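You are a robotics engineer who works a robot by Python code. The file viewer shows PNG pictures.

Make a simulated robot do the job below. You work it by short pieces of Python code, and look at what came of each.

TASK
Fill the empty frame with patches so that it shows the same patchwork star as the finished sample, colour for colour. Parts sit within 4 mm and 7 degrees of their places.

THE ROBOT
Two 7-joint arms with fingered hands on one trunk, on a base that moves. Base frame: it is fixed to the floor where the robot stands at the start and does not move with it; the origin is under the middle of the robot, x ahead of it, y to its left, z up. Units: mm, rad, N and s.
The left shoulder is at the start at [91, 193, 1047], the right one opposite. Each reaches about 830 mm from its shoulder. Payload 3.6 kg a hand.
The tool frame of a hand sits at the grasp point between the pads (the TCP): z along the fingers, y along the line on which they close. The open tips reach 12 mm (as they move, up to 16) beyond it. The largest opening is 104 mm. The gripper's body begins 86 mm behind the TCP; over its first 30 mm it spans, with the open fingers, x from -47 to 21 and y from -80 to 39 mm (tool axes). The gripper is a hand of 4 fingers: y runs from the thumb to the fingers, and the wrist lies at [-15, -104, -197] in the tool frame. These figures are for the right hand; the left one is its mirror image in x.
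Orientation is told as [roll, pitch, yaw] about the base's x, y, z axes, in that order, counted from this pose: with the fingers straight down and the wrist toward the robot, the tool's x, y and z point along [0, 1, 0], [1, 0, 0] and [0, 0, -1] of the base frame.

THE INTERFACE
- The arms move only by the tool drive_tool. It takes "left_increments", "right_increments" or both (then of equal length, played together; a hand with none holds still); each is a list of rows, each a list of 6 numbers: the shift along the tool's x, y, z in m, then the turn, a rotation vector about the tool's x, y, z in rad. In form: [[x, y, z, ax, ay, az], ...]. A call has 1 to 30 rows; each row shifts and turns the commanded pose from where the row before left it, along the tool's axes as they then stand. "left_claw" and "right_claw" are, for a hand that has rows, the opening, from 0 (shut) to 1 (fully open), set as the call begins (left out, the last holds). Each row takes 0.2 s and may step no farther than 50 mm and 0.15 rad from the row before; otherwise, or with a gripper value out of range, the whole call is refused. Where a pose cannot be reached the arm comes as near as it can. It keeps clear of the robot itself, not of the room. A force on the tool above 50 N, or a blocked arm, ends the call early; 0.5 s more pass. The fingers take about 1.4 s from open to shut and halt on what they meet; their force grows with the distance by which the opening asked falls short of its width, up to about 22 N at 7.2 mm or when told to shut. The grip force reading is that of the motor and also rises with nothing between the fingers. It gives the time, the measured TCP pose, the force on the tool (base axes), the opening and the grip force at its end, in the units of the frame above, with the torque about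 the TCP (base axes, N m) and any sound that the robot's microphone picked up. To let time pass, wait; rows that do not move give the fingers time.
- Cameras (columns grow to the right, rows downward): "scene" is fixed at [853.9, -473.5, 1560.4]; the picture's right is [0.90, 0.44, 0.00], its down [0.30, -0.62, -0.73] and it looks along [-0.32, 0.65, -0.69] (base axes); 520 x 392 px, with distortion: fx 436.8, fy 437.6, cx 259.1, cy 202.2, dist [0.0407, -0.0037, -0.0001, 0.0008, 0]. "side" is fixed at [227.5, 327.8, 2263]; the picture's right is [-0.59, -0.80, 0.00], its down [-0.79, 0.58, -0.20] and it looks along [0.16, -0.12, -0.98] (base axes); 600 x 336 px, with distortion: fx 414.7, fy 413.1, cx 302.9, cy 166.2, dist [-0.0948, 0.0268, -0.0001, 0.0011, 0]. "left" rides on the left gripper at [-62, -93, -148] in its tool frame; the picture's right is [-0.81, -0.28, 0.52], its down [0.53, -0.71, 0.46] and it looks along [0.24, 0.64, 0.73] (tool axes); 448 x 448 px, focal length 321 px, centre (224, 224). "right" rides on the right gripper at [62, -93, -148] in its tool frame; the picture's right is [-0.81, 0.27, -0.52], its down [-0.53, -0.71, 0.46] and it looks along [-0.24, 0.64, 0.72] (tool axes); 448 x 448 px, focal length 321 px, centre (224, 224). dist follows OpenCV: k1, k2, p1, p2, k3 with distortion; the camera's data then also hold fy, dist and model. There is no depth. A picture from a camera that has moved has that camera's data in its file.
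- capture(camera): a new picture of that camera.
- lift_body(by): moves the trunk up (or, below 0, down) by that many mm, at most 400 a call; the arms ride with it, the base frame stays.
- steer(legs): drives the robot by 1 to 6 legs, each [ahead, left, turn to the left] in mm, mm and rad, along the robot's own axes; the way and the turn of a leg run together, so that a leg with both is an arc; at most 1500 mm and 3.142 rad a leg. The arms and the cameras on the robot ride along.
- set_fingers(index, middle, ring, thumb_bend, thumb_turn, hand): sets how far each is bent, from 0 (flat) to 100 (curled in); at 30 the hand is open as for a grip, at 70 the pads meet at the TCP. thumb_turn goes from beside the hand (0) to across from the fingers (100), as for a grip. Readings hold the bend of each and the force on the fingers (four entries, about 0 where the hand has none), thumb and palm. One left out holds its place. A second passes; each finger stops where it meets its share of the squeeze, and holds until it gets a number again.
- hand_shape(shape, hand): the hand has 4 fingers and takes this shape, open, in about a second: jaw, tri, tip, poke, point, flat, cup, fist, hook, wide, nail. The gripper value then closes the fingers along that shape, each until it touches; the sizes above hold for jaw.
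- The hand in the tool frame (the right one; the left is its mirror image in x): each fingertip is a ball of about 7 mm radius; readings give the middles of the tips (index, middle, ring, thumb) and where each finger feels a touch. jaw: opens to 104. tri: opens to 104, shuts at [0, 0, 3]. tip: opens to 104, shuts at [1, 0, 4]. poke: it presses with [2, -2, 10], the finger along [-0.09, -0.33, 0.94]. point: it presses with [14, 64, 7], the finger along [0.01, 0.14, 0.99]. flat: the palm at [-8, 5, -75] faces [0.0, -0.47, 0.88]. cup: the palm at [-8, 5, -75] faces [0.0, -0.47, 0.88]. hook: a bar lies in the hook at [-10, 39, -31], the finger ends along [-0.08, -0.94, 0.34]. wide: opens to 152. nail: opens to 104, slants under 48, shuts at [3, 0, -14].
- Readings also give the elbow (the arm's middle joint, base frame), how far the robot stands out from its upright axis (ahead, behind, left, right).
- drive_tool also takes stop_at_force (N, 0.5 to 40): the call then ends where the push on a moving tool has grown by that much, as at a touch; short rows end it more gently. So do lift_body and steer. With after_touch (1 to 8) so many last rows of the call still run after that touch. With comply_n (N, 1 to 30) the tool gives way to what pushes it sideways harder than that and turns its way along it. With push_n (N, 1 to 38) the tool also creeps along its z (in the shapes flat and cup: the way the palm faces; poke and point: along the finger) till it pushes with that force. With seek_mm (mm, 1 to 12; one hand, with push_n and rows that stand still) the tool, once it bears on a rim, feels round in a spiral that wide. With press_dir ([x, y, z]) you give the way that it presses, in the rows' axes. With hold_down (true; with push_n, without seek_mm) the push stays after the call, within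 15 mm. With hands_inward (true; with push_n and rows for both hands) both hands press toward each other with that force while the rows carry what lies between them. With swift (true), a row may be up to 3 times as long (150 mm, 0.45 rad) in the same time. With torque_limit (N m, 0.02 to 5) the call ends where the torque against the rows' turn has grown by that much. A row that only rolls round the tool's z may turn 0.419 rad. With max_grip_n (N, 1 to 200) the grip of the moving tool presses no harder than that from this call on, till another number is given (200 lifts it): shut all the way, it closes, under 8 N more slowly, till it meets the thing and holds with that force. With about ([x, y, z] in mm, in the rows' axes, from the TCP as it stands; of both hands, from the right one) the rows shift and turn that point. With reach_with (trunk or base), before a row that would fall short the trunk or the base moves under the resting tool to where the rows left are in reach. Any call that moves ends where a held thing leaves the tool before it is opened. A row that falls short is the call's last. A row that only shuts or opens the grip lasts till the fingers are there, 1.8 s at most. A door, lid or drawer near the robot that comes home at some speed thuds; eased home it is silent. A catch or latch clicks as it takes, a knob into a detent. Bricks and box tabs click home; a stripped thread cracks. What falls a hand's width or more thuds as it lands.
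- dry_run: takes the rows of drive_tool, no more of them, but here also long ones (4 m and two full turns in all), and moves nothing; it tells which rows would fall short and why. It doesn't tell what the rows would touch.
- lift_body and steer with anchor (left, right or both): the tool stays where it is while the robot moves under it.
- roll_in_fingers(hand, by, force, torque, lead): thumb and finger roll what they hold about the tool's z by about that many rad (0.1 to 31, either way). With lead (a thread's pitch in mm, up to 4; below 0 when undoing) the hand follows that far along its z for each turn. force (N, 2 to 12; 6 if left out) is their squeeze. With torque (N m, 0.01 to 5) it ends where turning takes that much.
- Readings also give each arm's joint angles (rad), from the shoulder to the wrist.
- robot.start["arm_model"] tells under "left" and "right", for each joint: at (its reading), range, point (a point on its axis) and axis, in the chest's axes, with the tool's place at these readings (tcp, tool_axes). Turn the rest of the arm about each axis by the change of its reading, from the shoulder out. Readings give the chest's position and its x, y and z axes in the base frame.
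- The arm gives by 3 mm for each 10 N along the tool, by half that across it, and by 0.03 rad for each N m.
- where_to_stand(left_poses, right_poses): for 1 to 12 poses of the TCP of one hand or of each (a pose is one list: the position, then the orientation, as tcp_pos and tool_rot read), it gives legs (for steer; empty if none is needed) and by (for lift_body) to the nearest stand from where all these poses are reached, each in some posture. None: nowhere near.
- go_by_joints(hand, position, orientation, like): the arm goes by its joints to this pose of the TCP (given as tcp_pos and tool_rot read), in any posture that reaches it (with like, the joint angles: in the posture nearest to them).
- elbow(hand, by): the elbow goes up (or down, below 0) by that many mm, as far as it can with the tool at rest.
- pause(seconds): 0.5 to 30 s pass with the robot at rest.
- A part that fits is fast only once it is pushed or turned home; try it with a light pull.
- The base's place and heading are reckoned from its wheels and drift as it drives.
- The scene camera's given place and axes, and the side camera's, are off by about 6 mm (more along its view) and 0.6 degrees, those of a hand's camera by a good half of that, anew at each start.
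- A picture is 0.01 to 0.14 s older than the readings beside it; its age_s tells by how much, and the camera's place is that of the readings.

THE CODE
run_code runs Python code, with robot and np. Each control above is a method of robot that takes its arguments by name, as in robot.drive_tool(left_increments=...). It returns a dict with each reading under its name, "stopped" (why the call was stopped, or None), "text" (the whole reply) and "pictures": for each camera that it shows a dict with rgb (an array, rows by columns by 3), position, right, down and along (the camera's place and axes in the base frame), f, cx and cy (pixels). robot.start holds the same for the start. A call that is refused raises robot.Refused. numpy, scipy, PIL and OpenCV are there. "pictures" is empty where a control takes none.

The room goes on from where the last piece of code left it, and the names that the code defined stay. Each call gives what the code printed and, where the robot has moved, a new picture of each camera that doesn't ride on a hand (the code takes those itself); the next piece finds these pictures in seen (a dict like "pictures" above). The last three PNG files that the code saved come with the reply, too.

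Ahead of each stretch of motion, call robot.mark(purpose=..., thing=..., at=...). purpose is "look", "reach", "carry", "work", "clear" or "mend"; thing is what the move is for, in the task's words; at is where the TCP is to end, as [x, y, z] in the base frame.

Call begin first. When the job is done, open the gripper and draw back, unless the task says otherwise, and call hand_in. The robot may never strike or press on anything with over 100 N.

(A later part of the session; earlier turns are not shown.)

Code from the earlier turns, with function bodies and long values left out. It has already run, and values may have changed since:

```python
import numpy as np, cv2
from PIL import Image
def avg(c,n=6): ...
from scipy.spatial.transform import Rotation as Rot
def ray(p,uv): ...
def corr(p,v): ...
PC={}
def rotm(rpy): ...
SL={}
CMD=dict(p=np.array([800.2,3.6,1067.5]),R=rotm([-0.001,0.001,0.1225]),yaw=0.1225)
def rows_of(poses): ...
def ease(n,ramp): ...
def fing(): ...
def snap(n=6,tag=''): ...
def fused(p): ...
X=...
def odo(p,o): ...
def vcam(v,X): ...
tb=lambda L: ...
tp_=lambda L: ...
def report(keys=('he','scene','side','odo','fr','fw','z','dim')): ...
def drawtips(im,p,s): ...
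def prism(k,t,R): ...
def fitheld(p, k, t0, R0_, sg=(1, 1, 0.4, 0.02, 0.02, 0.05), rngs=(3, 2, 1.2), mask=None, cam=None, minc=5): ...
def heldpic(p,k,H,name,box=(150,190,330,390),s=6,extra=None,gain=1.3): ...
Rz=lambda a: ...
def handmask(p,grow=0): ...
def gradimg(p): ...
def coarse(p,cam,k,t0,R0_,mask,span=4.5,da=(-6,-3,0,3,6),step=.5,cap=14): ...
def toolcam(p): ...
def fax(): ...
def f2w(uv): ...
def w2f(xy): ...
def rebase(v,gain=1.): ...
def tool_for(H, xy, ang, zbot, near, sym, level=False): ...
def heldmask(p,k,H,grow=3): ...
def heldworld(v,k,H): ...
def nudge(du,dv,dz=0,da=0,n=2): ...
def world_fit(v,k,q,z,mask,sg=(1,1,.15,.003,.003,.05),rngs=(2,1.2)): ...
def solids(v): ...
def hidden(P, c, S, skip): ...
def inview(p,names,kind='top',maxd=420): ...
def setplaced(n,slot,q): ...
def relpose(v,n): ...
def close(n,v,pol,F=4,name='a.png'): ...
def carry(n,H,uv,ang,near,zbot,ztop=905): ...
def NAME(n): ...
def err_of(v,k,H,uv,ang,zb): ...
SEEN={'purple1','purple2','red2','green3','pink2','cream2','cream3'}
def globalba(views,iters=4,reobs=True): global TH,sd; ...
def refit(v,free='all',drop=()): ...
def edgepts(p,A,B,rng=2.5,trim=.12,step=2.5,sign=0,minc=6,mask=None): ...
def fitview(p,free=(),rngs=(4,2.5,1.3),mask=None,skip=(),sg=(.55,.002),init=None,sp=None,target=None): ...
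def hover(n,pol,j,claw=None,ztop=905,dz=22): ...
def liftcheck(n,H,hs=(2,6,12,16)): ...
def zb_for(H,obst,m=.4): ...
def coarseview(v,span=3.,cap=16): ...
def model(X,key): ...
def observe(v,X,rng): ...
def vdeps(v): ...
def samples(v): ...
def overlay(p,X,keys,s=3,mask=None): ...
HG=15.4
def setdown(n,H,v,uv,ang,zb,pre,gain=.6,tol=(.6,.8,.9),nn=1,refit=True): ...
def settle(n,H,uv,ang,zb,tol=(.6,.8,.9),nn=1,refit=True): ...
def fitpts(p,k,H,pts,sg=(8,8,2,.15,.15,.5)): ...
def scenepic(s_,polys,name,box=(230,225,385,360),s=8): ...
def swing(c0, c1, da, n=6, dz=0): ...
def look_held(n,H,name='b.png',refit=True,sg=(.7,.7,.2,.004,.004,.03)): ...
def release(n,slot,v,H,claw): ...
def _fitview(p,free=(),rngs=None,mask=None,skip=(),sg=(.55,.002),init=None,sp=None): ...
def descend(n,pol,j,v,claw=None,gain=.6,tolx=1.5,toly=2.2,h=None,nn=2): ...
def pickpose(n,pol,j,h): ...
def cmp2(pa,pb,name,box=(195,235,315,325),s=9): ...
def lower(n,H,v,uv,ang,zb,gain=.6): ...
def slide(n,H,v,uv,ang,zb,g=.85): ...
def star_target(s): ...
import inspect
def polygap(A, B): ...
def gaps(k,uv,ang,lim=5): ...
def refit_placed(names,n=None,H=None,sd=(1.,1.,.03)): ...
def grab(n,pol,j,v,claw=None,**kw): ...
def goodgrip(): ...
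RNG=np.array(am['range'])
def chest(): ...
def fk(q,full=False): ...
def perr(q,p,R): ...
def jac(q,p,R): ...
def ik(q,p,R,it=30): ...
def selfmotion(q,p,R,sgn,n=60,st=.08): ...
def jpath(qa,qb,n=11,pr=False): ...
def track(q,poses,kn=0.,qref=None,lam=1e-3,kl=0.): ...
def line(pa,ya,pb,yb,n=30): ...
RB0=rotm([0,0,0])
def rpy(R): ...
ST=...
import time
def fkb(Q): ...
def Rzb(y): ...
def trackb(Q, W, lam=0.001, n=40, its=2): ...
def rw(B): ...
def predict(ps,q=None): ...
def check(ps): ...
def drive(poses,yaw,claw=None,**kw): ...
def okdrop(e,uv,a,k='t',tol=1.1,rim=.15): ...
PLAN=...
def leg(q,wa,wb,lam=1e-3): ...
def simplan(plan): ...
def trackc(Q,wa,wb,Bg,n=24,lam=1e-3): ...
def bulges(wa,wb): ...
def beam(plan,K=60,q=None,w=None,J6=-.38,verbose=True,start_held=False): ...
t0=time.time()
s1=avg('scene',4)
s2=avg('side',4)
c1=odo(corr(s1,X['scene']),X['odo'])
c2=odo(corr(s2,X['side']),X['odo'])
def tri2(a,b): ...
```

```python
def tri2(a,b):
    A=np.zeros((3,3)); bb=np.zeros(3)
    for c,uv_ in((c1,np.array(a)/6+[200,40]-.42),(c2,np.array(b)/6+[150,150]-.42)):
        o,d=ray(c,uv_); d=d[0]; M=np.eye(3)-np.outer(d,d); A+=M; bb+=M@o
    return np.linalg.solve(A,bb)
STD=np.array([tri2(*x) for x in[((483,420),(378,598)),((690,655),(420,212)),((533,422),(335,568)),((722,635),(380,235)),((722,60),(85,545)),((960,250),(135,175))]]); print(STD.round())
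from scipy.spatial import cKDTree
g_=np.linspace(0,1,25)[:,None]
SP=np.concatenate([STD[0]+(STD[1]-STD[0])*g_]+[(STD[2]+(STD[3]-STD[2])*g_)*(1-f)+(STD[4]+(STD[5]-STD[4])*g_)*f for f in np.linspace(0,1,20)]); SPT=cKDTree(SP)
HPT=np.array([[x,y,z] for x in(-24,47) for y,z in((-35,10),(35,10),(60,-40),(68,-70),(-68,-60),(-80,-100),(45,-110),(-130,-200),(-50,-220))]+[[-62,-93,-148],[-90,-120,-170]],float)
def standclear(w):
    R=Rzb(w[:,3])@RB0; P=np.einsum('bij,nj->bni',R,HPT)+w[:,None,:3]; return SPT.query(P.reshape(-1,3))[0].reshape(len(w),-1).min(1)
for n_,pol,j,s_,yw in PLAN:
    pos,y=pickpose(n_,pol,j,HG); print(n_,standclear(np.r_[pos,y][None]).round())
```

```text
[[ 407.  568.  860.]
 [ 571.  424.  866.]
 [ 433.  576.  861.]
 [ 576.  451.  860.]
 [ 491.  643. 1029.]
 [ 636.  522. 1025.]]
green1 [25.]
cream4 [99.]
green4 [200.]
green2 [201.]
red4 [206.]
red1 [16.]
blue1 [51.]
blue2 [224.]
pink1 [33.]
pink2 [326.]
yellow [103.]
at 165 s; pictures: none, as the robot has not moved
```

```python
def beam(plan,K=40,q=None,w=None,J6=-.38,verbose=True,start_held=False,EZ=990):
    Q=np.array([ST['left_joint angles'] if q is None else q]); w=np.r_[CMD['p'][:2],895,CMD['yaw']] if w is None else w; C=np.zeros(1); Hs=[[]]
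    for i,(n_,pol,j,s_,yw) in enumerate(plan):
        pos,y=pickpose(n_,pol,j,HG)
        for nm,w1 in((n_,np.r_[pos[:2],875,y]),(s_,np.r_[f2w(SL[s_]['uv'])[:2],882,np.radians(yw)])):
            if start_held and i==0 and nm==n_: continue
            Bg=bulges(w,w1); ss=np.linspace(.08,.92,12)[:,None]; sc=[]
            for b in Bg:
                ww=w+(w1-w)*ss+4*ss*(1-ss)*b; ww[:,2]=897; sc.append(standclear(ww).min())
            sc=np.array(sc); Bg=Bg[sc>=min(45,sc[17]-1)]
            I,Jn=np.meshgrid(np.arange(len(Q)),np.arange(len(Bg)),indexing='ij'); I=I.ravel(); Jn=Jn.ravel()
            Q2,mm,j6,L,mx,ez=trackc(Q[I],w,w1,Bg[Jn]); j6q=np.maximum(J6,Q[I,5])
            c=C[I]+L+np.linalg.norm(Bg[Jn,:2],axis=1)/120+np.abs(Bg[Jn,3])*1.2+40*np.clip(j6-j6q,0,1)+20*np.clip(Q2[:,5]-J6,0,1)+60*np.clip(.12-mm,0,1)+10*np.clip(mx-.35,0,1)+.03*np.clip(EZ-ez,0,99)
            o=np.argsort(c); keep=[]; seen_=set()
            for k in o:
                key=tuple(np.round(Q2[k,[0,1,4]]/.07).astype(int))
                if key in seen_: continue
                seen_.add(key); keep.append(k)
                if len(keep)>=K: break
            Hs=[Hs[I[k]]+[(nm,np.degrees(w1[3]),Bg[Jn[k]],Q2[k],mm[k],j6[k],L[k],ez[k])] for k in keep]; Q=Q2[keep]; C=c[keep]; w=w1
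    print('cost',round(C[0],1),[p[0] for p in plan])
    if verbose:
        for h in Hs[0]: print('%-7s %4d'%h[:2],h[2],h[3],'margin %.2f j6 %.2f L %.1f elbow z %d'%h[4:])
    return Hs[0]
PD={p[0]:p for p in PLAN}
for order in (['cream4','red1','green1','green4','green2','red4','blue1','blue2','pink1','pink2','yellow'],
              ['cream4','green4','green1','red1','green2','red4','blue1','blue2','pink1','pink2','yellow'],
              ['green1','cream4','green4','green2','red4','red1','blue1','blue2','pink1','pink2','yellow']):
    BM=beam([PD[k] for k in order])
```

```text
0.     0.9 ] [-0.72  0.67  0.94  1.72  0.54 -1.02  1.05] margin 0.14 j6 -1.02 L 3.3 elbow z 1033
cR       -46 [0. 0. 0. 0.] [ 0.82  0.73 -0.75  1.74  1.06 -1.04 -0.3 ] margin 0.28 j6 -0.78 L 3.6 elbow z 1070
red1      95 [-0.  -0.   0.   0.6] [ 0.11  0.87  0.21  1.69  0.24 -1.58  1.48] margin 0.27 j6 -1.02 L 3.0 elbow z 1040
rR        89 [-98.64 -50.2    0.    -0.9 ] [ 0.77  0.01 -0.45  1.49 -0.47 -2.05  1.62] margin -0.05 j6 -1.27 L 3.5 elbow z 979
green1    34 [-0. -0.  0.  0.] [-0.52  1.02  0.81  0.94  1.75 -0.77 -0.75] margin -0.04 j6 -0.62 L 5.2 elbow z 985
gL        -1 [-104.65  -68.36    0.      0.  ] [ 0.25  0.65 -0.16  2.09  0.47 -1.24  0.3 ] margin 0.14 j6 -0.57 L 3.9 elbow z 1018
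green4    85 [34.6  49.02  0.    0.  ] [-0.65  0.21  1.07  2.06  0.45 -1.1   0.74] margin 0.32 j6 -1.10 L 1.8 elbow z 1023
gR        -1 [40.12 44.61  0.    0.  ] [ 0.43  0.36 -0.4   2.05  0.17 -1.41  0.39] margin 0.20 j6 -1.11 L 2.1 elbow z 981
green2    21 [80.84 94.64  0.   -0.3 ] [-0.87  0.31  0.96  2.09  1.26 -0.8  -0.45] margin 0.29 j6 -0.80 L 2.9 elbow z 989
gB       -91 [0. 0. 0. 0.] [ 0.65  0.77 -0.52  1.79  1.44 -1.45 -1.19] margin 0.28 j6 -0.80 L 2.8 elbow z 1061
red4     -47 [41.29 41.68  0.    0.  ] [-0.82  0.78  0.98  1.38  1.92 -1.46 -1.92] margin 0.33 j6 -1.15 L 2.7 elbow z 1068
rT        -1 [-32.22 -50.62   0.     0.  ] [ 0.38  0.55 -0.17  1.97  0.45 -1.28  0.22] margin 0.24 j6 -0.88 L 3.9 elbow z 1005
blue1     16 [-0. -0.  0.  0.] [-0.33  0.76  0.66  1.8   1.01 -0.95 -0.14] margin 0.49 j6 -0.95 L 1.4 elbow z 1008
bTL       89 [-71.38 -41.73   0.     0.  ] [ 0.52 -0.18 -0.07  1.78 -0.85 -1.87  1.21] margin 0.13 j6 -0.98 L 3.4 elbow z 957
blue2     34 [34.33 49.21  0.    0.  ] [-0.81  0.37  1.23  1.49  1.63 -0.93 -0.88] margin 0.16 j6 -0.83 L 4.4 elbow z 958
bBR      -91 [0. 0. 0. 0.] [ 0.81  0.61 -0.56  1.57  1.38 -1.51 -1.22] margin 0.33 j6 -0.94 L 3.4 elbow z 1053
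pink1     21 [-0. -0.  0.  0.] [-0.47  0.83  0.77  1.62  1.2  -0.85 -0.26] margin 0.53 j6 -0.85 L 2.6 elbow z 1054
pBL       -1 [0. 0. 0. 0.] [ 0.22  0.54 -0.24  2.21  0.31 -1.34  0.37] margin 0.28 j6 -0.85 L 2.0 elbow z 998
pink2    -27 [-0. -0.  0.  0.] [-0.3   0.95  0.04  2.33  0.8  -0.88 -0.03] margin 0.18 j6 -0.88 L 1.1 elbow z 1001
pTR       -1 [0. 0. 0. 0.] [ 0.47  0.48 -0.33  1.96  0.33 -1.33  0.34] margin 0.19 j6 -0.91 L 1.3 elbow z 999
yellow    35 [-0. -0.  0.  0.] [-0.78  0.63  0.91  1.86  1.06 -0.74  0.04] margin 0.30 j6 -0.74 L 2.3 elbow z 1001
Y         -1 [0. 0. 0. 0.] [ 0.36  0.54 -0.32  2.09  0.33 -1.33  0.39] margin 0.26 j6 -0.75 L 2.2 elbow z 1002
cost 84.4 ['cream4', 'green4', 'green1', 'red1', 'green2', 'red4', 'blue1', 'blue2', 'pink1', 'pink2', 'yellow']
cream4    88 [101.47  73.     0.     0.9 ] [-0.72  0.67  0.94  1.72  0.54 -1.02  1.05] margin 0.14 j6 -1.02 L 3.3 elbow z 1033
cR       -46 [0. 0. 0. 0.] [ 0.82  0.73 -0.75  1.74  1.06 -1.04 -0.3 ] margin 0.28 j6 -0.78 L 3.6 elbow z 1070
green4    85 [79.71 96.28  0.    0.  ] [-0.95  0.39  0.93  2.06  0.44 -0.94  1.12] margin 0.20 j6 -0.55 L 3.9 elbow z 1077
gR        -1 [0. 0. 0. 0.] [ 0.5   0.49 -0.53  2.05  0.23 -1.38  0.55] margin 0.04 j6 -0.95 L 2.7 elbow z 1001
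green1    34 [-0.  -0.   0.   0.9] [-0.47  1.    0.85  0.95  1.67 -0.81 -0.74] margin 0.27 j6 -0.69 L 4.8 elbow z 994
gL        -1 [-104.65  -68.36    0.      0.  ] [ 0.24  0.59 -0.12  2.09  0.46 -1.27  0.25] margin 0.14 j6 -0.66 L 3.7 elbow z 1009
red1      95 [-0. -0.  0.  0.] [ 0.28  0.5   0.49  1.69 -0.12 -1.61  1.06] margin 0.39 j6 -1.28 L 1.4 elbow z 996
rR        89 [-98.64 -50.2    0.    -0.9 ] [ 0.69 -0.23 -0.17  1.49 -0.84 -1.89  1.39] margin 0.12 j6 -1.37 L 3.3 elbow z 958
green2    21 [ 70.76 103.05   0.    -0.6 ] [-0.71  0.21  1.04  2.09  1.21 -0.97 -0.53] margin 0.18 j6 -0.97 L 3.9 elbow z 969
gB       -91 [0. 0. 0. 0.] [ 0.59  0.69 -0.4   1.79  1.37 -1.54 -1.2 ] margin 0.31 j6 -0.98 L 2.5 elbow z 1043
red4     -47 [41.29 41.68  0.    0.  ] [-0.69  0.72  1.03  1.38  1.78 -1.57 -1.89] margin 0.43 j6 -1.37 L 2.4 elbow z 1049
rT        -1 [-32.22 -50.62   0.     0.  ] [ 0.36  0.37 -0.03  1.97  0.39 -1.36  0.04] margin 0.24 j6 -1.13 L 3.5 elbow z 983
blue1     16 [-0. -0.  0.  0.] [-0.16  0.59  0.74  1.8   0.92 -1.14 -0.29] margin 0.49 j6 -1.14 L 1.2 elbow z 984
bTL       89 [0. 0. 0. 0.] [ 0.52 -0.21 -0.04  1.78 -0.88 -1.84  1.19] margin 0.17 j6 -1.15 L 2.9 elbow z 959
blue2     34 [34.33 49.21  0.    0.  ] [-0.77  0.36  1.26  1.49  1.59 -0.97 -0.88] margin 0.19 j6 -0.89 L 4.3 elbow z 958
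bBR      -91 [0. 0. 0. 0.] [ 0.79  0.59 -0.53  1.57  1.35 -1.54 -1.22] margin 0.37 j6 -0.98 L 3.3 elbow z 1048
pink1     21 [-0. -0.  0.  0.] [-0.41  0.79  0.79  1.62  1.17 -0.91 -0.3 ] margin 0.51 j6 -0.91 L 2.5 elbow z 1050
pBL       -1 [0. 0. 0. 0.] [ 0.2   0.49 -0.21  2.21  0.29 -1.35  0.32] margin 0.28 j6 -0.91 L 1.9 elbow z 991
pink2    -27 [-0. -0.  0.  0.] [-0.29  0.87  0.08  2.33  0.82 -0.95 -0.1 ] margin 0.18 j6 -0.95 L 1.1 elbow z 993
pTR       -1 [0. 0. 0. 0.] [ 0.46  0.44 -0.29  1.96  0.32 -1.34  0.3 ] margin 0.19 j6 -0.97 L 1.3 elbow z 993
yellow    35 [-0. -0.  0.  0.] [-0.71  0.59  0.93  1.86  1.04 -0.8  -0.02] margin 0.30 j6 -0.80 L 2.2 elbow z 995
Y         -1 [0. 0. 0. 0.] [ 0.34  0.49 -0.28  2.09  0.32 -1.34  0.34] margin 0.26 j6 -0.82 L 2.1 elbow z 994
cost 116.9 ['green1', 'cream4', 'green4', 'green2', 'red4', 'red1', 'blue1', 'blue2', 'pink1', 'pink2', 'yellow']
green1    34 [-0.  -0.   0.   0.9] [-0.71  1.1   0.73  0.96  2.05 -0.64 -0.82] margin -0.12 j6 -0.25 L 6.3 elbow z 1036
gL        -1 [-104.65  -68.36    0.     -0.9 ] [ 0.34  0.87 -0.37  2.09  0.51 -1.12  0.54] margin 0.17 j6 -0.49 L 5.1 elbow z 1063
cream4    88 [43.95 40.84  0.    0.6 ] [-0.65  0.63  0.96  1.72  0.52 -1.06  0.97] margin 0.38 j6 -1.06 L 2.5 elbow z 1058
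cR       -46 [-94.59 -81.72   0.     0.  ] [ 0.74  0.65 -0.61  1.74  1.   -1.14 -0.36] margin -0.02 j6 -0.79 L 4.0 elbow z 1046
green4    85 [38.26 46.22  0.   -0.3 ] [-0.72  0.25  1.04  2.06  0.46 -1.06  0.83] margin 0.34 j6 -0.66 L 3.5 elbow z 1053
gR        -1 [40.12 44.61  0.    0.  ] [ 0.46  0.41 -0.45  2.05  0.2  -1.4   0.45] margin 0.20 j6 -1.08 L 2.2 elbow z 989
green2    21 [80.84 94.64  0.   -0.3 ] [-0.95  0.37  0.93  2.09  1.28 -0.69 -0.41] margin 0.20 j6 -0.69 L 3.0 elbow z 997
gB       -91 [0.  0.  0.  0.3] [ 0.66  0.79 -0.55  1.79  1.46 -1.42 -1.18] margin 0.21 j6 -0.70 L 3.1 elbow z 1067
red4     -47 [41.29 41.68  0.    0.  ] [-0.86  0.8   0.96  1.38  1.97 -1.42 -1.94] margin 0.29 j6 -1.08 L 2.9 elbow z 1074
rT        -1 [ -67.12 -105.45    0.     -0.3 ] [ 0.37  0.5  -0.13  1.97  0.44 -1.3   0.17] margin 0.15 j6 -0.91 L 4.0 elbow z 999
red1      95 [-0. -0.  0.  0.] [ 0.31  0.45  0.52  1.69 -0.17 -1.6   1.01] margin 0.41 j6 -1.31 L 1.4 elbow z 989
rR        89 [-98.64 -50.2    0.    -0.6 ] [ 0.69 -0.25 -0.15  1.49 -0.86 -1.88  1.38] margin 0.13 j6 -1.54 L 2.9 elbow z 957
blue1     16 [85.72 55.67  0.    0.  ] [-0.16  0.59  0.74  1.8   0.92 -1.14 -0.29] margin 0.17 j6 -1.14 L 3.1 elbow z 985
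bTL       89 [0. 0. 0. 0.] [ 0.52 -0.21 -0.04  1.78 -0.88 -1.84  1.18] margin 0.17 j6 -1.16 L 2.9 elbow z 959
blue2     34 [34.33 49.21  0.    0.  ] [-0.77  0.36  1.26  1.49  1.59 -0.97 -0.88] margin 0.19 j6 -0.89 L 4.3 elbow z 958
bBR      -91 [0. 0. 0. 0.] [ 0.79  0.59 -0.53  1.57  1.35 -1.54 -1.22] margin 0.37 j6 -0.99 L 3.3 elbow z 1048
pink1     21 [-0. -0.  0.  0.] [-0.4   0.78  0.79  1.62  1.17 -0.91 -0.3 ] margin 0.51 j6 -0.91 L 2.4 elbow z 1049
pBL       -1 [0. 0. 0. 0.] [ 0.2   0.49 -0.2   2.21  0.29 -1.35  0.32] margin 0.28 j6 -0.91 L 1.9 elbow z 991
pink2    -27 [-0. -0.  0.  0.] [-0.29  0.87  0.08  2.33  0.82 -0.95 -0.11] margin 0.18 j6 -0.95 L 1.1 elbow z 993
pTR       -1 [0. 0. 0. 0.] [ 0.46  0.44 -0.29  1.96  0.32 -1.34  0.29] margin 0.19 j6 -0.97 L 1.3 elbow z 993
yellow    35 [-0. -0.  0.  0.] [-0.71  0.59  0.93  1.86  1.04 -0.81 -0.02] margin 0.30 j6 -0.81 L 2.2 elbow z 994
Y         -1 [0. 0. 0. 0.] [ 0.34  0.49 -0.27  2.09  0.31 -1.35  0.34] margin 0.26 j6 -0.82 L 2.1 elbow z 994
at 165 s; pictures: none, as the robot has not moved
```

```python
qn=np.array(ST['left_joint angles']); sm=selfmotion(qn,*fk(qn),-1,n=14); print(ST['left_elbow'],[fk(q,True)[2][3].round() for q in sm[::3]])
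tail=['blue1','blue2','pink1','pink2','yellow']
ords=[['cream4','green4','green1','red1','green2','red4'],['cream4','green4','green2','red4','green1','red1'],['cream4','red1','green4','green1','green2','red4'],['cream4','green4','green1','green2','red4','red1'],['green1','cream4','green4','green2','red4','red1'],['green4','green1','cream4','red1','green2','red4']]
for o in ords[:4]: beam([PD[k] for k in o+tail[:1]],K=20,verbose=False)
print('lowered')
for o in (ords[0],ords[4]): beam([PD[k] for k in o+tail[:1]],K=20,q=sm[7],verbose=True)
```

```text
[371.1, 154.7, 1031.9] [array([ 364.,  147., 1027.]), array([ 348.,  120., 1006.]), array([334.,  88., 987.]), array([323.,  51., 972.]), array([315.,  11., 962.])]
cost 64.2 ['cream4', 'green4', 'green1', 'red1', 'green2', 'red4', 'blue1']
cost 63.4 ['cream4', 'green4', 'green2', 'red4', 'green1', 'red1', 'blue1']
cost 73.6 ['cream4', 'red1', 'green4', 'green1', 'green2', 'red4', 'blue1']
cost 61.6 ['cream4', 'green4', 'green1', 'green2', 'red4', 'red1', 'blue1']
lowered
cost 45.9 ['cream4', 'green4', 'green1', 'red1', 'green2', 'red4', 'blue1']
cream4    88 [101.47  73.     0.     0.  ] [-0.37  0.48  1.08  1.72  0.41 -1.19  0.68] margin 0.32 j6 -1.19 L 1.9 elbow z 987
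cR       -46 [0. 0. 0. 0.] [ 0.69  0.57 -0.49  1.74  0.95 -1.21 -0.42] margin 0.28 j6 -1.07 L 2.9 elbow z 1032
green4    85 [38.26 46.22  0.   -0.3 ] [-0.59  0.18  1.11  2.06  0.45 -1.13  0.67] margin 0.36 j6 -0.89 L 3.1 elbow z 1035
gR        -1 [40.12 44.61  0.    0.  ] [ 0.41  0.31 -0.35  2.05  0.15 -1.42  0.33] margin 0.20 j6 -1.14 L 2.0 elbow z 975
green1    34 [-0. -0.  0.  0.] [-0.34  0.94  0.93  0.94  1.48 -0.91 -0.74] margin 0.30 j6 -0.88 L 3.3 elbow z 978
gL        -1 [-104.65  -68.36    0.      0.  ] [ 0.23  0.45 -0.01  2.09  0.42 -1.34  0.1 ] margin 0.14 j6 -0.87 L 3.4 elbow z 988
red1      95 [-0. -0.  0.  0.] [ 0.36  0.38  0.59  1.69 -0.25 -1.58  0.92] margin 0.39 j6 -1.34 L 1.4 elbow z 978
rR        89 [0. 0. 0. 0.] [ 0.69 -0.23 -0.17  1.49 -0.84 -1.89  1.39] margin 0.12 j6 -1.61 L 1.5 elbow z 970
green2    21 [ 70.76 103.05   0.    -0.3 ] [-0.77  0.25  1.01  2.09  1.23 -0.91 -0.5 ] margin 0.16 j6 -0.91 L 3.8 elbow z 969
gB       -91 [0. 0. 0. 0.] [ 0.61  0.73 -0.45  1.79  1.4  -1.51 -1.19] margin 0.31 j6 -0.92 L 2.6 elbow z 1050
red4     -47 [41.29 41.68  0.    0.  ] [-0.74  0.75  1.01  1.38  1.84 -1.53 -1.9 ] margin 0.41 j6 -1.29 L 2.5 elbow z 1057
rT        -1 [-32.22 -50.62   0.     0.  ] [ 0.36  0.44 -0.08  1.97  0.42 -1.33  0.11] margin 0.24 j6 -1.04 L 3.6 elbow z 990
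blue1     16 [32.03 22.33  0.    0.  ] [-0.2   0.63  0.72  1.8   0.94 -1.09 -0.25] margin 0.55 j6 -1.09 L 1.2 elbow z 993
bTL       89 [0. 0. 0. 0.] [ 0.52 -0.16 -0.08  1.78 -0.83 -1.88  1.22] margin 0.13 j6 -1.11 L 2.9 elbow z 960
cost 47.0 ['green1', 'cream4', 'green4', 'green2', 'red4', 'red1', 'blue1']
green1    34 [-0. -0.  0.  0.] [-0.45  0.99  0.86  0.94  1.64 -0.83 -0.74] margin 0.20 j6 -0.74 L 3.7 elbow z 987
gL        -1 [-104.65  -68.36    0.      0.  ] [ 0.24  0.57 -0.1   2.09  0.46 -1.28  0.23] margin 0.14 j6 -0.70 L 3.6 elbow z 1006
cream4    88 [-0. -0.  0.  0.] [-0.37  0.48  1.08  1.72  0.41 -1.19  0.67] margin 0.27 j6 -1.18 L 1.8 elbow z 1008
cR       -46 [0. 0. 0. 0.] [ 0.68  0.57 -0.49  1.74  0.95 -1.22 -0.42] margin 0.28 j6 -1.08 L 2.8 elbow z 1031
green4    85 [38.26 46.22  0.   -0.3 ] [-0.58  0.17  1.11  2.06  0.45 -1.13  0.66] margin 0.36 j6 -0.90 L 3.1 elbow z 1034
gR        -1 [40.12 44.61  0.    0.  ] [ 0.4   0.3  -0.35  2.05  0.15 -1.42  0.32] margin 0.20 j6 -1.15 L 2.0 elbow z 975
green2    21 [80.84 94.64  0.   -0.3 ] [-0.78  0.26  1.01  2.09  1.23 -0.89 -0.5 ] margin 0.37 j6 -0.89 L 2.7 elbow z 981
gB       -91 [0.  0.  0.  0.6] [ 0.59  0.69 -0.4   1.79  1.38 -1.54 -1.2 ] margin 0.13 j6 -0.90 L 3.1 elbow z 1044
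red4     -47 [41.29 41.68  0.    0.  ] [-0.7   0.72  1.03  1.38  1.79 -1.57 -1.89] margin 0.44 j6 -1.37 L 2.4 elbow z 1049
rT        -1 [-32.22 -50.62   0.     0.  ] [ 0.36  0.38 -0.03  1.97  0.39 -1.36  0.04] margin 0.24 j6 -1.12 L 3.5 elbow z 983
red1      95 [-0. -0.  0.  0.] [ 0.38  0.35  0.61  1.69 -0.28 -1.57  0.88] margin 0.44 j6 -1.36 L 1.4 elbow z 974
rR        89 [47.35 24.1   0.    0.  ] [ 0.69 -0.26 -0.14  1.49 -0.87 -1.87  1.37] margin 0.14 j6 -1.59 L 1.4 elbow z 985
blue1     16 [85.72 55.67  0.    0.  ] [-0.14  0.58  0.75  1.8   0.91 -1.16 -0.31] margin 0.18 j6 -1.16 L 3.0 elbow z 984
bTL       89 [0. 0. 0. 0.] [ 0.52 -0.23 -0.03  1.78 -0.9  -1.82  1.17] margin 0.17 j6 -1.17 L 2.9 elbow z 959
at 165 s; pictures: none, as the robot has not moved
```

```python
def path(p1,yaw1,tilt=(0,0),ztop=None,pre=0,post=0,vmax=46,wmax=.14,nmin=2,bulge=None):
    p0,yaw0=CMD['p'],CMD['yaw']; p1=np.array(p1,float); b=np.zeros(4) if bulge is None else np.array(bulge,float)
    t0=Rot.from_matrix(rotm([0,0,yaw0]).T@CMD['R']).as_rotvec(); t1=np.array([*tilt,0.])
    for n in range(nmin,31):
        m=n-pre-post
        if m<1: continue
        s=np.r_[np.zeros(pre),ease(m,min(2,m//2)),np.ones(post)]; bs=4*s*(1-s)
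        P=p0+(p1-p0)*s[:,None]+bs[:,None]*b[:3]
        if ztop is not None:
            k=np.arange(1,n+1); sm=lambda x:(lambda y:y*y*(3-2*y))(np.clip(x,0,1))
            up=p0[2]+(ztop-p0[2])*sm(k/4) if p0[2]<ztop else p0[2]+(ztop-p0[2])*s
            P[:,2]=up+(p1[2]-ztop)*(1-sm((n-k)/4))
            if n<6: continue
        poses=[(P[i],rotm([0,0,yaw0+(yaw1-yaw0)*s[i]+bs[i]*b[3]])@Rot.from_rotvec(t0+(t1-t0)*s[i]).as_matrix()) for i in range(n)]
        r=np.array(rows_of(poses))
        if np.linalg.norm(r[:,:3],axis=1).max()<=vmax/1000 and np.linalg.norm(r[:,3:],axis=1).max()<=wmax: return poses
    raise ValueError('too long')
def rest(n): return PLAN[[p[0] for p in PLAN].index(n):][:3]
def hover(n,pol,j,claw=None,ztop=900,dz=22,pre=2,bulge=None):
    if bulge is None: bulge=beam(rest(n),K=20,verbose=False)[0][2]
    pos,y=pickpose(n,pol,j,HG); ps=path(pos+[0,0,dz],y,ztop=ztop,pre=pre,post=0,bulge=bulge); print('bulge',bulge,'rows',len(ps)); check(ps)
    robot.mark(purpose='reach',thing=NAME(n),at=[float(a) for a in pos]); drive(ps,y,claw=claw)
    p=snap(6,'hover '+n); SEEN.add(n); v=fitview(p,free=['p_'+n],rngs=(3,2,1.3))
    Image.fromarray(overlay(vcam(v,X),X,v['keys'],s=2)).save('a.png'); print(n,X['p_'+n],'in tool',relpose(v,n)[0],ST['left_joint angles'],ST['left_elbow']); return v
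def carry(n,H,uv,ang,near,zbot,ztop=897,bulge=None):
    if bulge is None: bulge=beam(rest(n),K=20,verbose=False,start_held=True)[0][2]
    k=PC[n]['k']; pos,y,tl=tool_for(H,f2w(uv),X['fr'][2]+ang,zbot,np.radians(near),4 if k in 'sS' else 1)
    ps=path(pos,y,ztop=ztop,pre=2,post=1,bulge=bulge); print('bulge',bulge,'rows',len(ps)); check(ps)
    robot.mark(purpose='carry',thing=NAME(n),at=[float(a) for a in pos]); drive(ps,y); fing()
n='green1'
robot.mark(purpose='clear',thing=NAME('red3'),at=[float(x) for x in CMD['p']+[0,0,22]])
p0=CMD['p'].copy(); drive([(p0+[0,0,h],CMD['R']) for h in(6,16,22)],CMD['yaw'],claw=.32)
pos,y=pickpose(n,0,0,HG); robot.mark(purpose='reach',thing=NAME(n),at=[float(x) for x in pos])
r=robot.elbow(hand='left',by=-50); ST=r; print(r['left_elbow'],r['left_joint angles'],r['left_tcp_pos'],CMD['p'],r['stopped'],[l for l in r['text'].split('\n') if 'elbow' in l])
BM=beam(rest(n),K=20)
```

```text
t 166.2 cmd [679.63 -58.05 901.53] off [-1.63 -0.95  0.87] mrad [ 3. -1. -3.] F [-0.5, -0.2, 1.2] gap 32.9 grip 0.1
[345.4, 92.0, 994.4] [0.396, 0.464, -0.459, 2.211, 0.182, -1.494, 0.522] [678.5, -58.9, 902.4] [679.63 -58.05 901.53] None ['left_elbow: [345.4, 92.0, 994.4]', 'right_elbow: [575.2, -614.8, 1166.9]']
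cost 19.8 ['green1', 'cream4', 'green4']
green1    34 [-0. -0.  0.  0.] [-0.52  1.03  0.81  0.93  1.76 -0.77 -0.75] margin 0.20 j6 -0.62 L 4.0 elbow z 997
gL        -1 [-104.65  -68.36    0.      0.  ] [ 0.25  0.65 -0.16  2.09  0.48 -1.24  0.31] margin 0.14 j6 -0.56 L 3.9 elbow z 1020
cream4    88 [-0. -0.  0.  0.] [-0.45  0.52  1.04  1.71  0.44 -1.15  0.77] margin 0.27 j6 -1.14 L 1.9 elbow z 1023
cR       -46 [0. 0. 0. 0.] [ 0.72  0.62 -0.56  1.74  0.98 -1.17 -0.39] margin 0.28 j6 -1.01 L 3.0 elbow z 1043
green4    85 [-0. -0.  0.  0.] [-0.8   0.29  1.    2.06  0.46 -1.02  0.92] margin 0.13 j6 -0.93 L 3.2 elbow z 1043
gR        -1 [40.12 44.61  0.    0.  ] [ 0.48  0.47 -0.51  2.04  0.22 -1.38  0.52] margin 0.20 j6 -1.04 L 2.3 elbow z 997
at 167 s; pictures: scene, side
```

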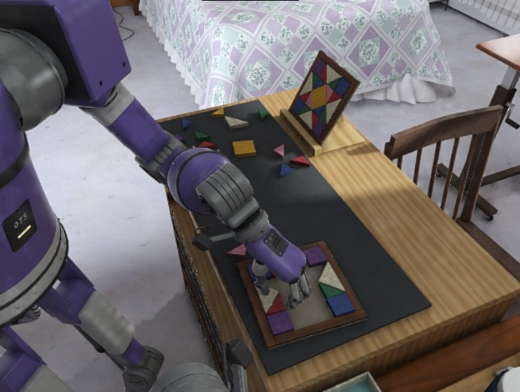

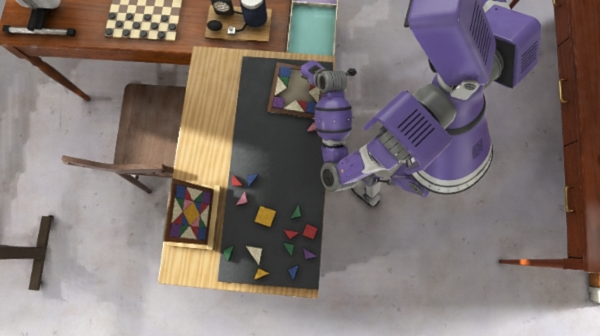

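```python
v=hover(n,0,0,pre=0,bulge=np.zeros(4),ztop=902)
```

```text
bulge [0. 0. 0. 0.] rows 17
predicted [-0.49  0.99  0.89  0.97  1.63 -0.83 -0.71] margin 0.17 max j6 -0.77 max step 0.11
t 171.1 cmd [369.7  531.74 885.62] off [ 1.    1.16 -1.32] mrad [-1. -6. -1.] F [0.2, 0.0, 0.2] gap 32.9 grip 0.2
coarse 9.6 [-1.  -0.5] 0.0
held n [(0, 0, 10), (0, 1, 15), (1, 1, 16), (0, 2, 22)] med 0.21 shift [-0.01  0.67 -0.  ] deg [-0.01  0.    0.21] sd [0.08 0.11 0.01] [0.06 0.06 0.35]
far view 108 vs cmd [ 2.33  0.1  -1.24] [-2. -6. -2.]
green1 [366.69 530.76   0.61] in tool [ 2.26 -5.11 25.14] [-0.449, 0.983, 0.897, 0.958, 1.6, -0.853, -0.721] [180.0, 217.5, 1144.3]
at 171 s; pictures: scene, side, a.png
```

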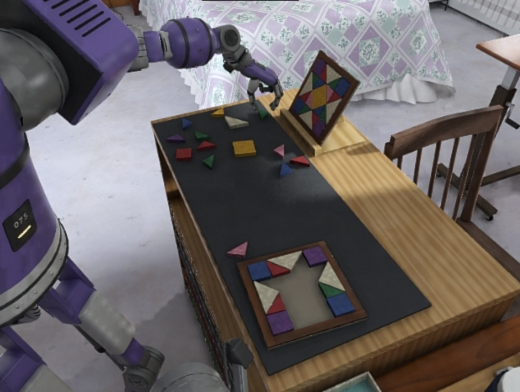

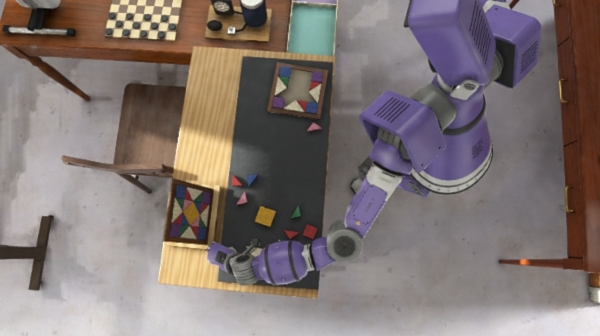

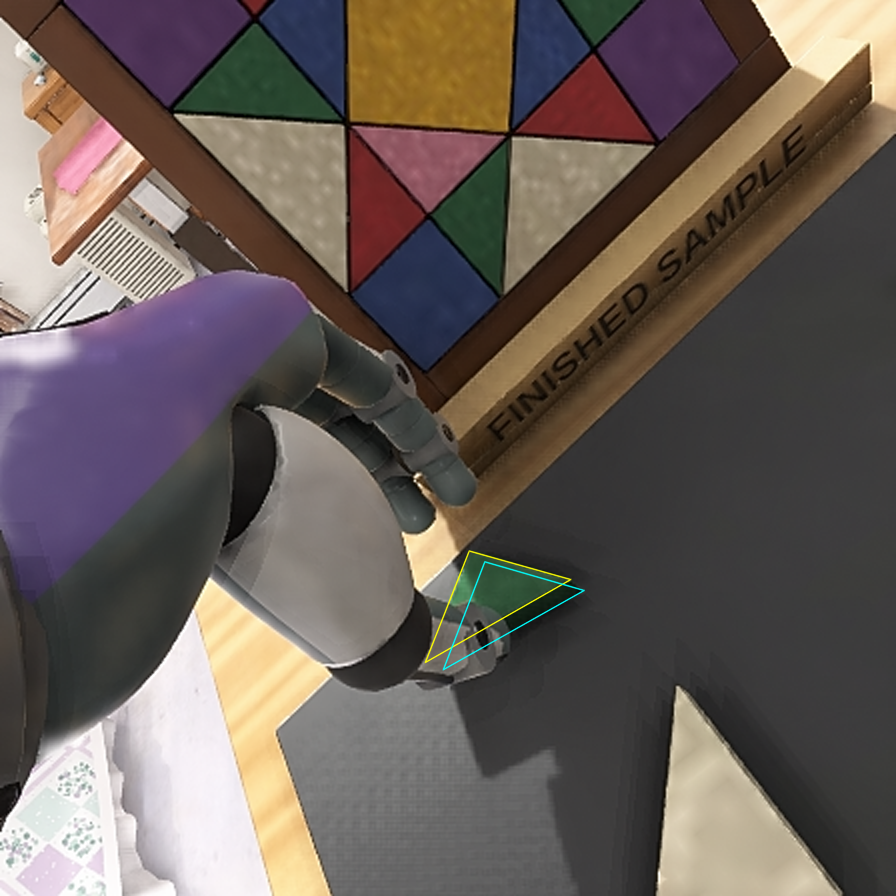

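```python
v,H=grab(n,0,0,v); print(goodgrip())
```

```text
t 172.4 cmd [368.69 531.91 863.92] off [0.81 0.69 0.38] mrad [ 1. -3. -3.] F [0.1, -0.2, 0.0] gap 32.9 grip 0.1
coarse 10.4 [ 0.5 -0.5] -2.0
held n [(0, 0, 13), (0, 1, 19), (1, 1, 16), (0, 2, 22)] med 0.16 shift [-0.62  0.48 -0.  ] deg [-0.01  0.01  1.81] sd [0.07 0.09 0.01] [0.06 0.06 0.29]
far view 109 vs cmd [0.95 0.84 0.32] [ 1. -4. -4.]
  patch in tool [ 0.1  -3.69  5.02] err [-0.09 -1.39  0.61] [0.0, 0.1, 0.0, 0.0, 0.0, 0.0]
t 173.9 cmd [369.35 532.5  864.14] off [0.15 0.2  0.46] mrad [ 0. -0. -0.] F [-0.6, -0.6, 0.0] gap 19.0 grip 3.1
[[-9.3, 18.2, 4.4], [8.7, 15.7, 3.8], [25.3, -6.9, -59.3], [0.0, -16.0, 3.4]] [0.7, 1.5, 0.1, 0.1, 2.6, 0.0] [-0.365, 0.977, 0.836, 0.88, 1.609, -0.838, -0.792] [('left_touch', [[-5.2, 15.0, 3.7], [5.1, 11.0, 5.2], None, [0.5, -8.2, 2.8]])]
far view 110 vs cmd [0.32 0.37 0.4 ] [ 0. -1. -1.]
coarse 8.8 [-0.5  3. ] 0.0
held n [(0, 0, 4), (0, 1, 14), (1, 1, 14), (0, 2, 14)] med 0.3 shift [ 0.04  0.33 -0.01] deg [ 0.14 -0.03  0.08] sd [0.15 0.16 0.15] [0.17 0.17 0.52]
in hand [-0.36 -0.36  5.32]
True
at 174 s; pictures: scene, side, a.png
```

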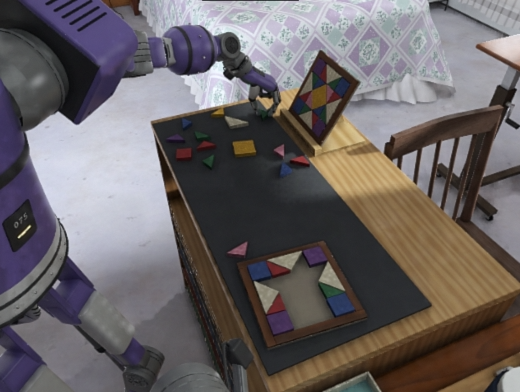

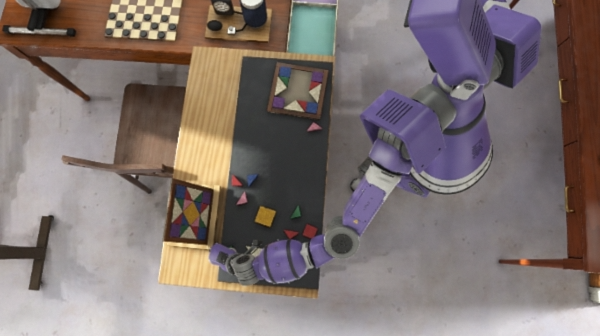

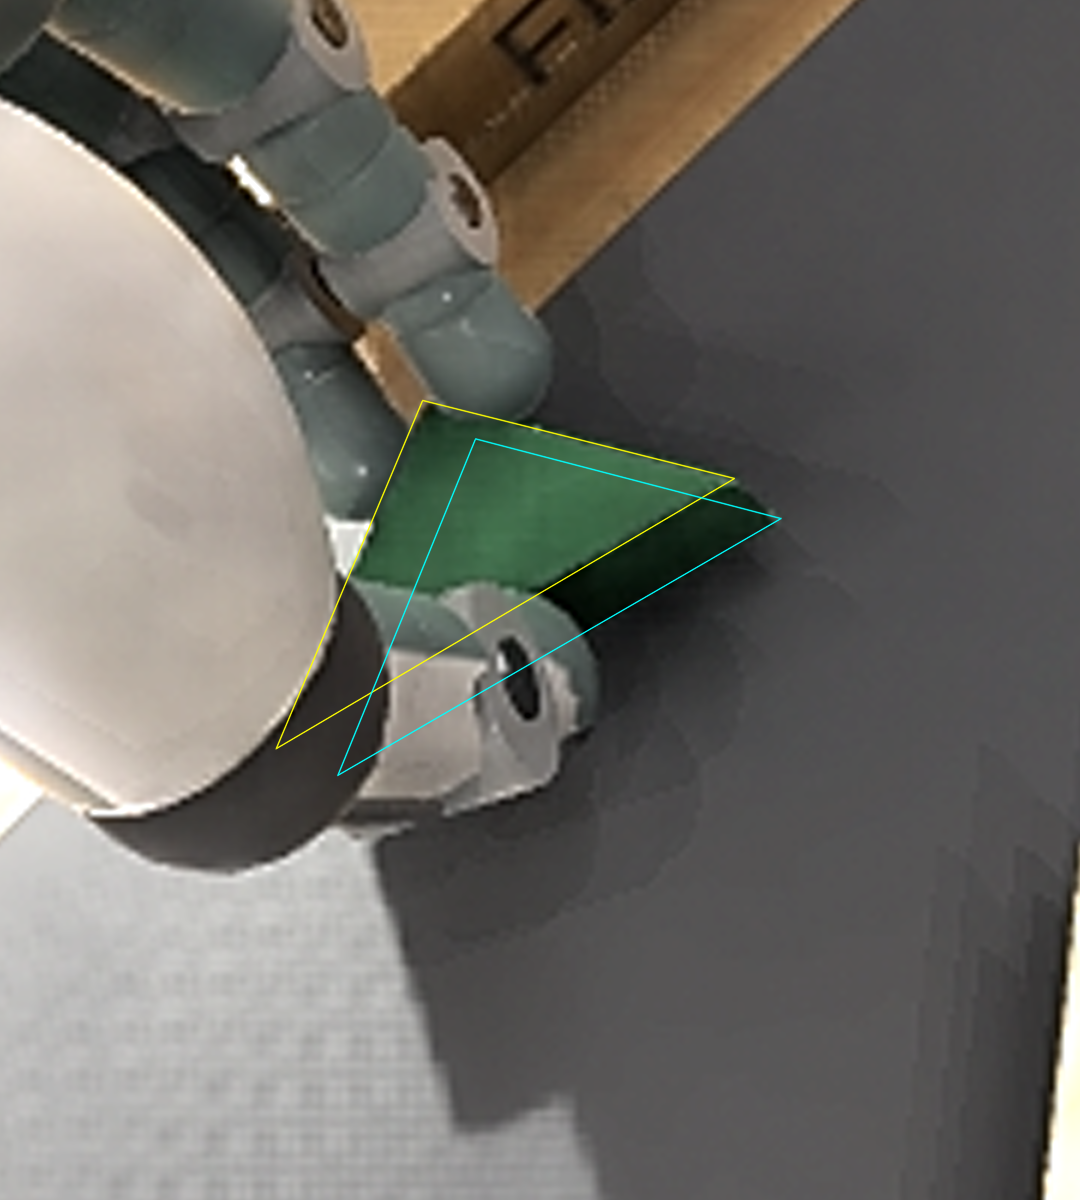

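```python
s='gL'; a=SL[s]['a']; uv,pre=star_target(s); print(SL[s],uv,gaps('t',uv,a),gaps('t',uv+pre,a),gaps('t',SL[s]['uv'],a))
carry(n,H,uv+pre*.8,a,-1,X['z'][2]+14.5)
v,H=look_held(n,H,sg=(1,1,.2,.004,.004,.04)); print(H[0], err_of(v,'t',H,uv+pre*.8,a,14.5))
```

```text
{'k': 't', 'uv': array([-53.33,  26.67]), 'a': np.float64(-0.7853981633974484), 'V': array([[-40.,  40.],
       [-80.,  40.],
       [-40.,   0.]]), 'col': 'green'} [-54.23  27.27] {'purple1': 0.6, 'cream3': 0.8, 'red2': 2.0, 'rim': 0.7} {'purple1': 1.8, 'cream3': 2.3, 'red2': 3.4, 'rim': 4.0} {'purple1': 1.2, 'cream3': 1.0, 'red2': 2.1, 'rim': 1.6}
cost 15.5 ['green1', 'cream4', 'green4']
bulge [-50.24 -32.8    0.    -0.3 ] rows 19
predicted [ 0.27  0.7  -0.2   2.09  0.48 -1.23  0.36] margin 0.29 max j6 -0.84 max step 0.11
t 178.1 cmd [680.91  56.25 885.1 ] off [ 1.59 -1.05 -0.8 ] mrad [-2.  1.  2.] F [0.2, -0.1, 0.2] gap 17.4 grip 3.9
[[-9.4, 17.7, 3.8], [8.7, 15.7, 3.8], [26.1, -6.7, -61.7], [0.0, -16.0, 3.4]] [1.3, 2.3, 0.1, 0.1, 2.9, 0.0] [0.271, 0.691, -0.213, 2.077, 0.478, -1.215, 0.363] [('left_touch', [[-5.1, 13.1, 4.5], [4.5, 11.3, 4.2], None, [-0.1, -10.2, 3.9]])]
view 111 n 399 med 0.23 p80 0.37 dev [ 0.25 -0.21 -0.55] [-3.8 -4.2  1.8] sd [0.1  0.06 0.15] vs cmd [ 2.16 -1.27 -2.14] [-7. -5.  3.]
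held n [(0, 0, 4), (0, 1, 14), (1, 1, 14), (0, 2, 15)] med 0.18 shift [-0.05 -0.59  0.04] deg [ 0.2  -0.07 -0.1 ] sd [0.14 0.17 0.19] [0.22 0.23 0.49]
held: uv [-49.45  26.45] ang -44.73 underside over floor [12.23 12.17 12.56] tcp over floor 28.66
[-0.41 -0.94  5.36] [-2.14 -0.17  2.18 -0.27]
at 178 s; pictures: scene, side, b.png
```

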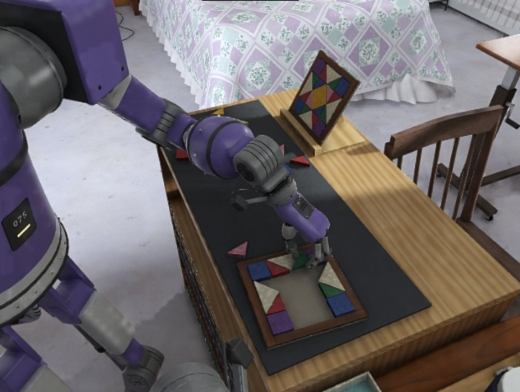

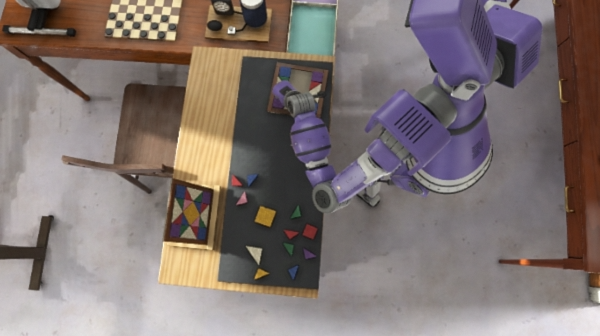

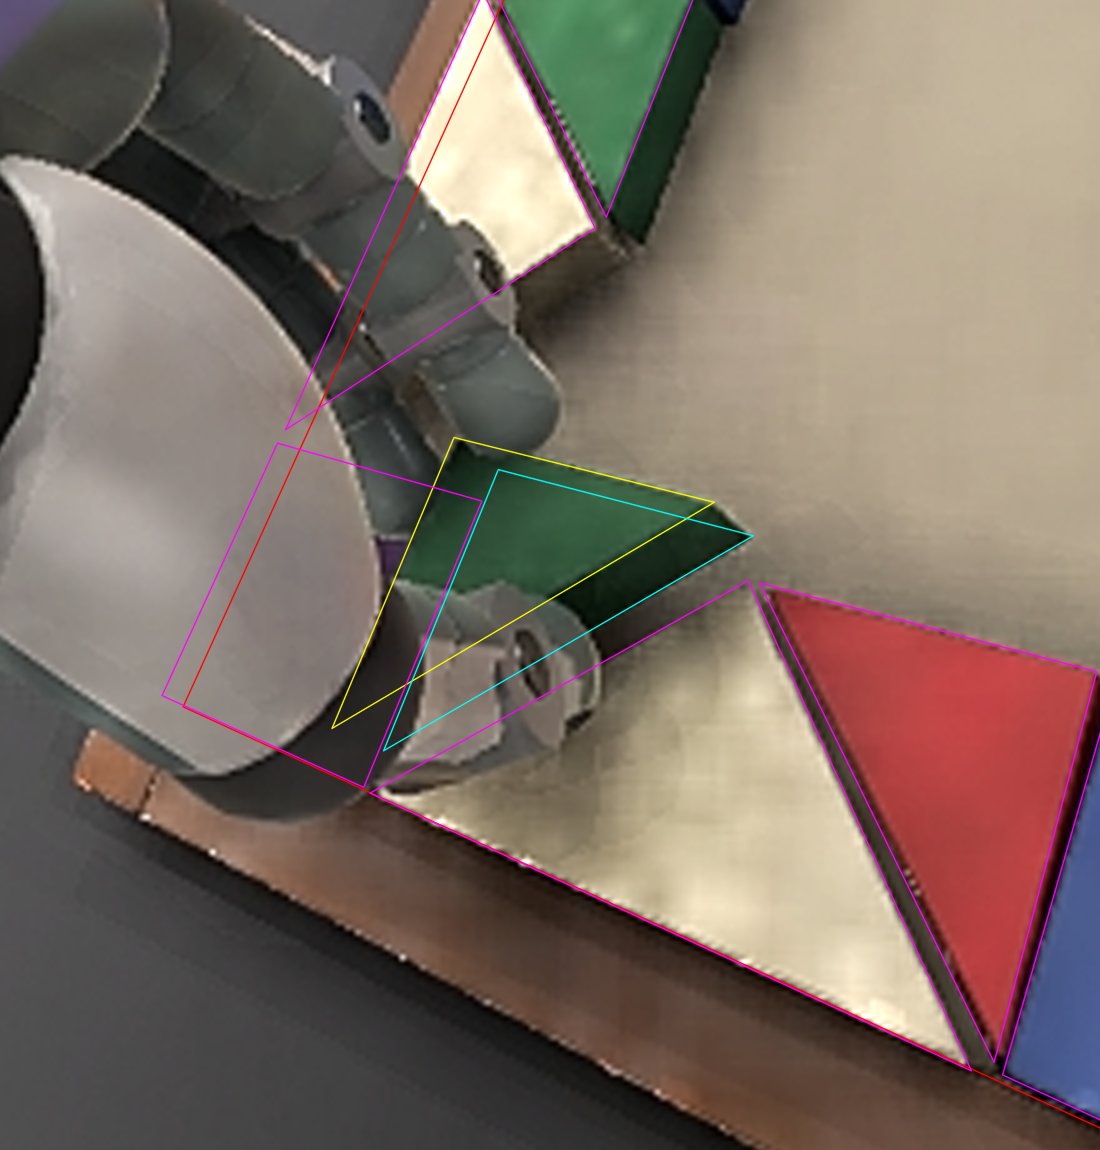

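```python
def seat(n,s,H,v,uv,pre,a,claw=.27,near=(),m=.15,tol=1.1):
    k=PC[n]['k']; zb=zb_for(H,11,m)
    v=lower(n,H,v,uv+pre,a,zb+.1); F=ST['left_ft_force']; print(F)
    if F[2]>2.2: raise RuntimeError('touch %s'%F)
    e=err_of(v,k,H,uv,a,zb)
    for it in range(3):
        if okdrop(e,uv,a,k,tol=tol): break
        if it==2: raise RuntimeError('not on mark')
        v,e=slide(n,H,v,uv,a,zb,g=1. if it==0 else .8); F=ST['left_ft_force']; print(F)
        if np.linalg.norm(F)>3: raise RuntimeError('touch %s'%F)
    v=release(n,s,v,H,claw); return refit_placed(list(near)+[n])
v=seat(n,s,H,v,uv,pre*.7,a,near=['cream3','red2'])
```

```text
t 179.4 cmd [681.38  56.62 879.15] off [-0.88  2.18  0.15] mrad [7. 3. 2.] F [0.2, -1.0, -0.2] gap 17.4 grip 4.1
view 112 n 435 med 0.21 p80 0.37 dev [ 0.24 -0.36 -0.87] [-3.8 -4.1  3.7] sd [0.08 0.04 0.14] vs cmd [-0.2   1.   -0.84] [ 1. -2.  6.]
held: uv [-52.79  27.  ] ang -44.65 underside over floor [7.52 7.76 7.69] tcp over floor 24.01
  err [ 0.85 -0.58  0.85 -0.35] [1.3, 2.1, 0.0, 0.0, 3.0, 0.0] [[-5.1, 13.2, 3.4], [5.3, 11.6, 3.3], None, [-0.5, -10.0, 3.2]]
[0.2, -1.0, -0.2]
  now {'purple1': 0.9, 'cream3': 1.5, 'red2': 2.9, 'rim': 2.1}
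t 179.9 cmd [680.54  57.84 879.63] off [-1.24  0.36 -1.33] mrad [ 5.  3. -4.] F [0.5, 0.1, 0.2] gap 17.4 grip 3.9
view 113 n 436 med 0.2 p80 0.36 dev [ 0.44  0.13 -0.24] [-4.  -4.3  5.2] sd [0.08 0.04 0.14] vs cmd [ 0.16  0.74 -1.4 ] [ 2. -2.  3.]
held: uv [-53.83  27.33] ang -45.14 underside over floor [7.44 7.7  7.62] tcp over floor 23.93
  err [-0.43 -0.08  0.82  0.14] [1.3, 2.2, 0.0, 0.0, 3.0, 0.1] [[-4.3, 12.9, 4.5], [5.6, 12.4, 4.6], None, [0.0, -10.3, 3.6]]
[0.5, 0.1, 0.2]
  now {'purple1': 0.5, 'cream3': 1.2, 'red2': 2.2, 'rim': 1.2}
t 181.4 cmd [680.54  57.84 879.63] off [-1.24  0.36 -1.33] mrad [ 5.  3. -4.] F [0.1, 0.0, 0.1] gap 27.6 grip 0.0
coarse 14.8 [-0.5 -0.5] 0.0
view 114 n 452 med 0.21 p80 0.38 dev [ 0.49  0.15 -0.27] [-4.3 -4.7  5.2] sd [0.08 0.04 0.14] vs cmd [ 0.22  0.76 -1.42] [ 1. -2.  3.]
PLACED green1 gL [-54.31  27.34] off [-0.98  0.68] -0.0 [1.08 1.05 0.01] [0.0, 0.0, 0.1, 0.1, 0.1, 0.0]
coarse 20.7 [0. 0.] 0.0
coarse 17.9 [0.5 1. ] -1.5
coarse 14.9 [ 0. -1.] -1.5
view 115 n 452 med 0.19 p80 0.35 dev [ 0.5   0.15 -0.36] [-4.6 -5.2  5.2] sd [0.09 0.04 0.14] vs cmd [ 0.06  0.15 -0.37] [-0. -1.  1.]
cream3 [-67.28   0.59] 0.2 [0.72 0.7  0.01]
red2 [-53.69 -26.66] 1.6 [0.7  0.72 0.01]
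green1 [-54.32  27.34] -0.0 [0.73 0.71 0.01]
at 181 s; pictures: scene, side, b.png, c.png
```

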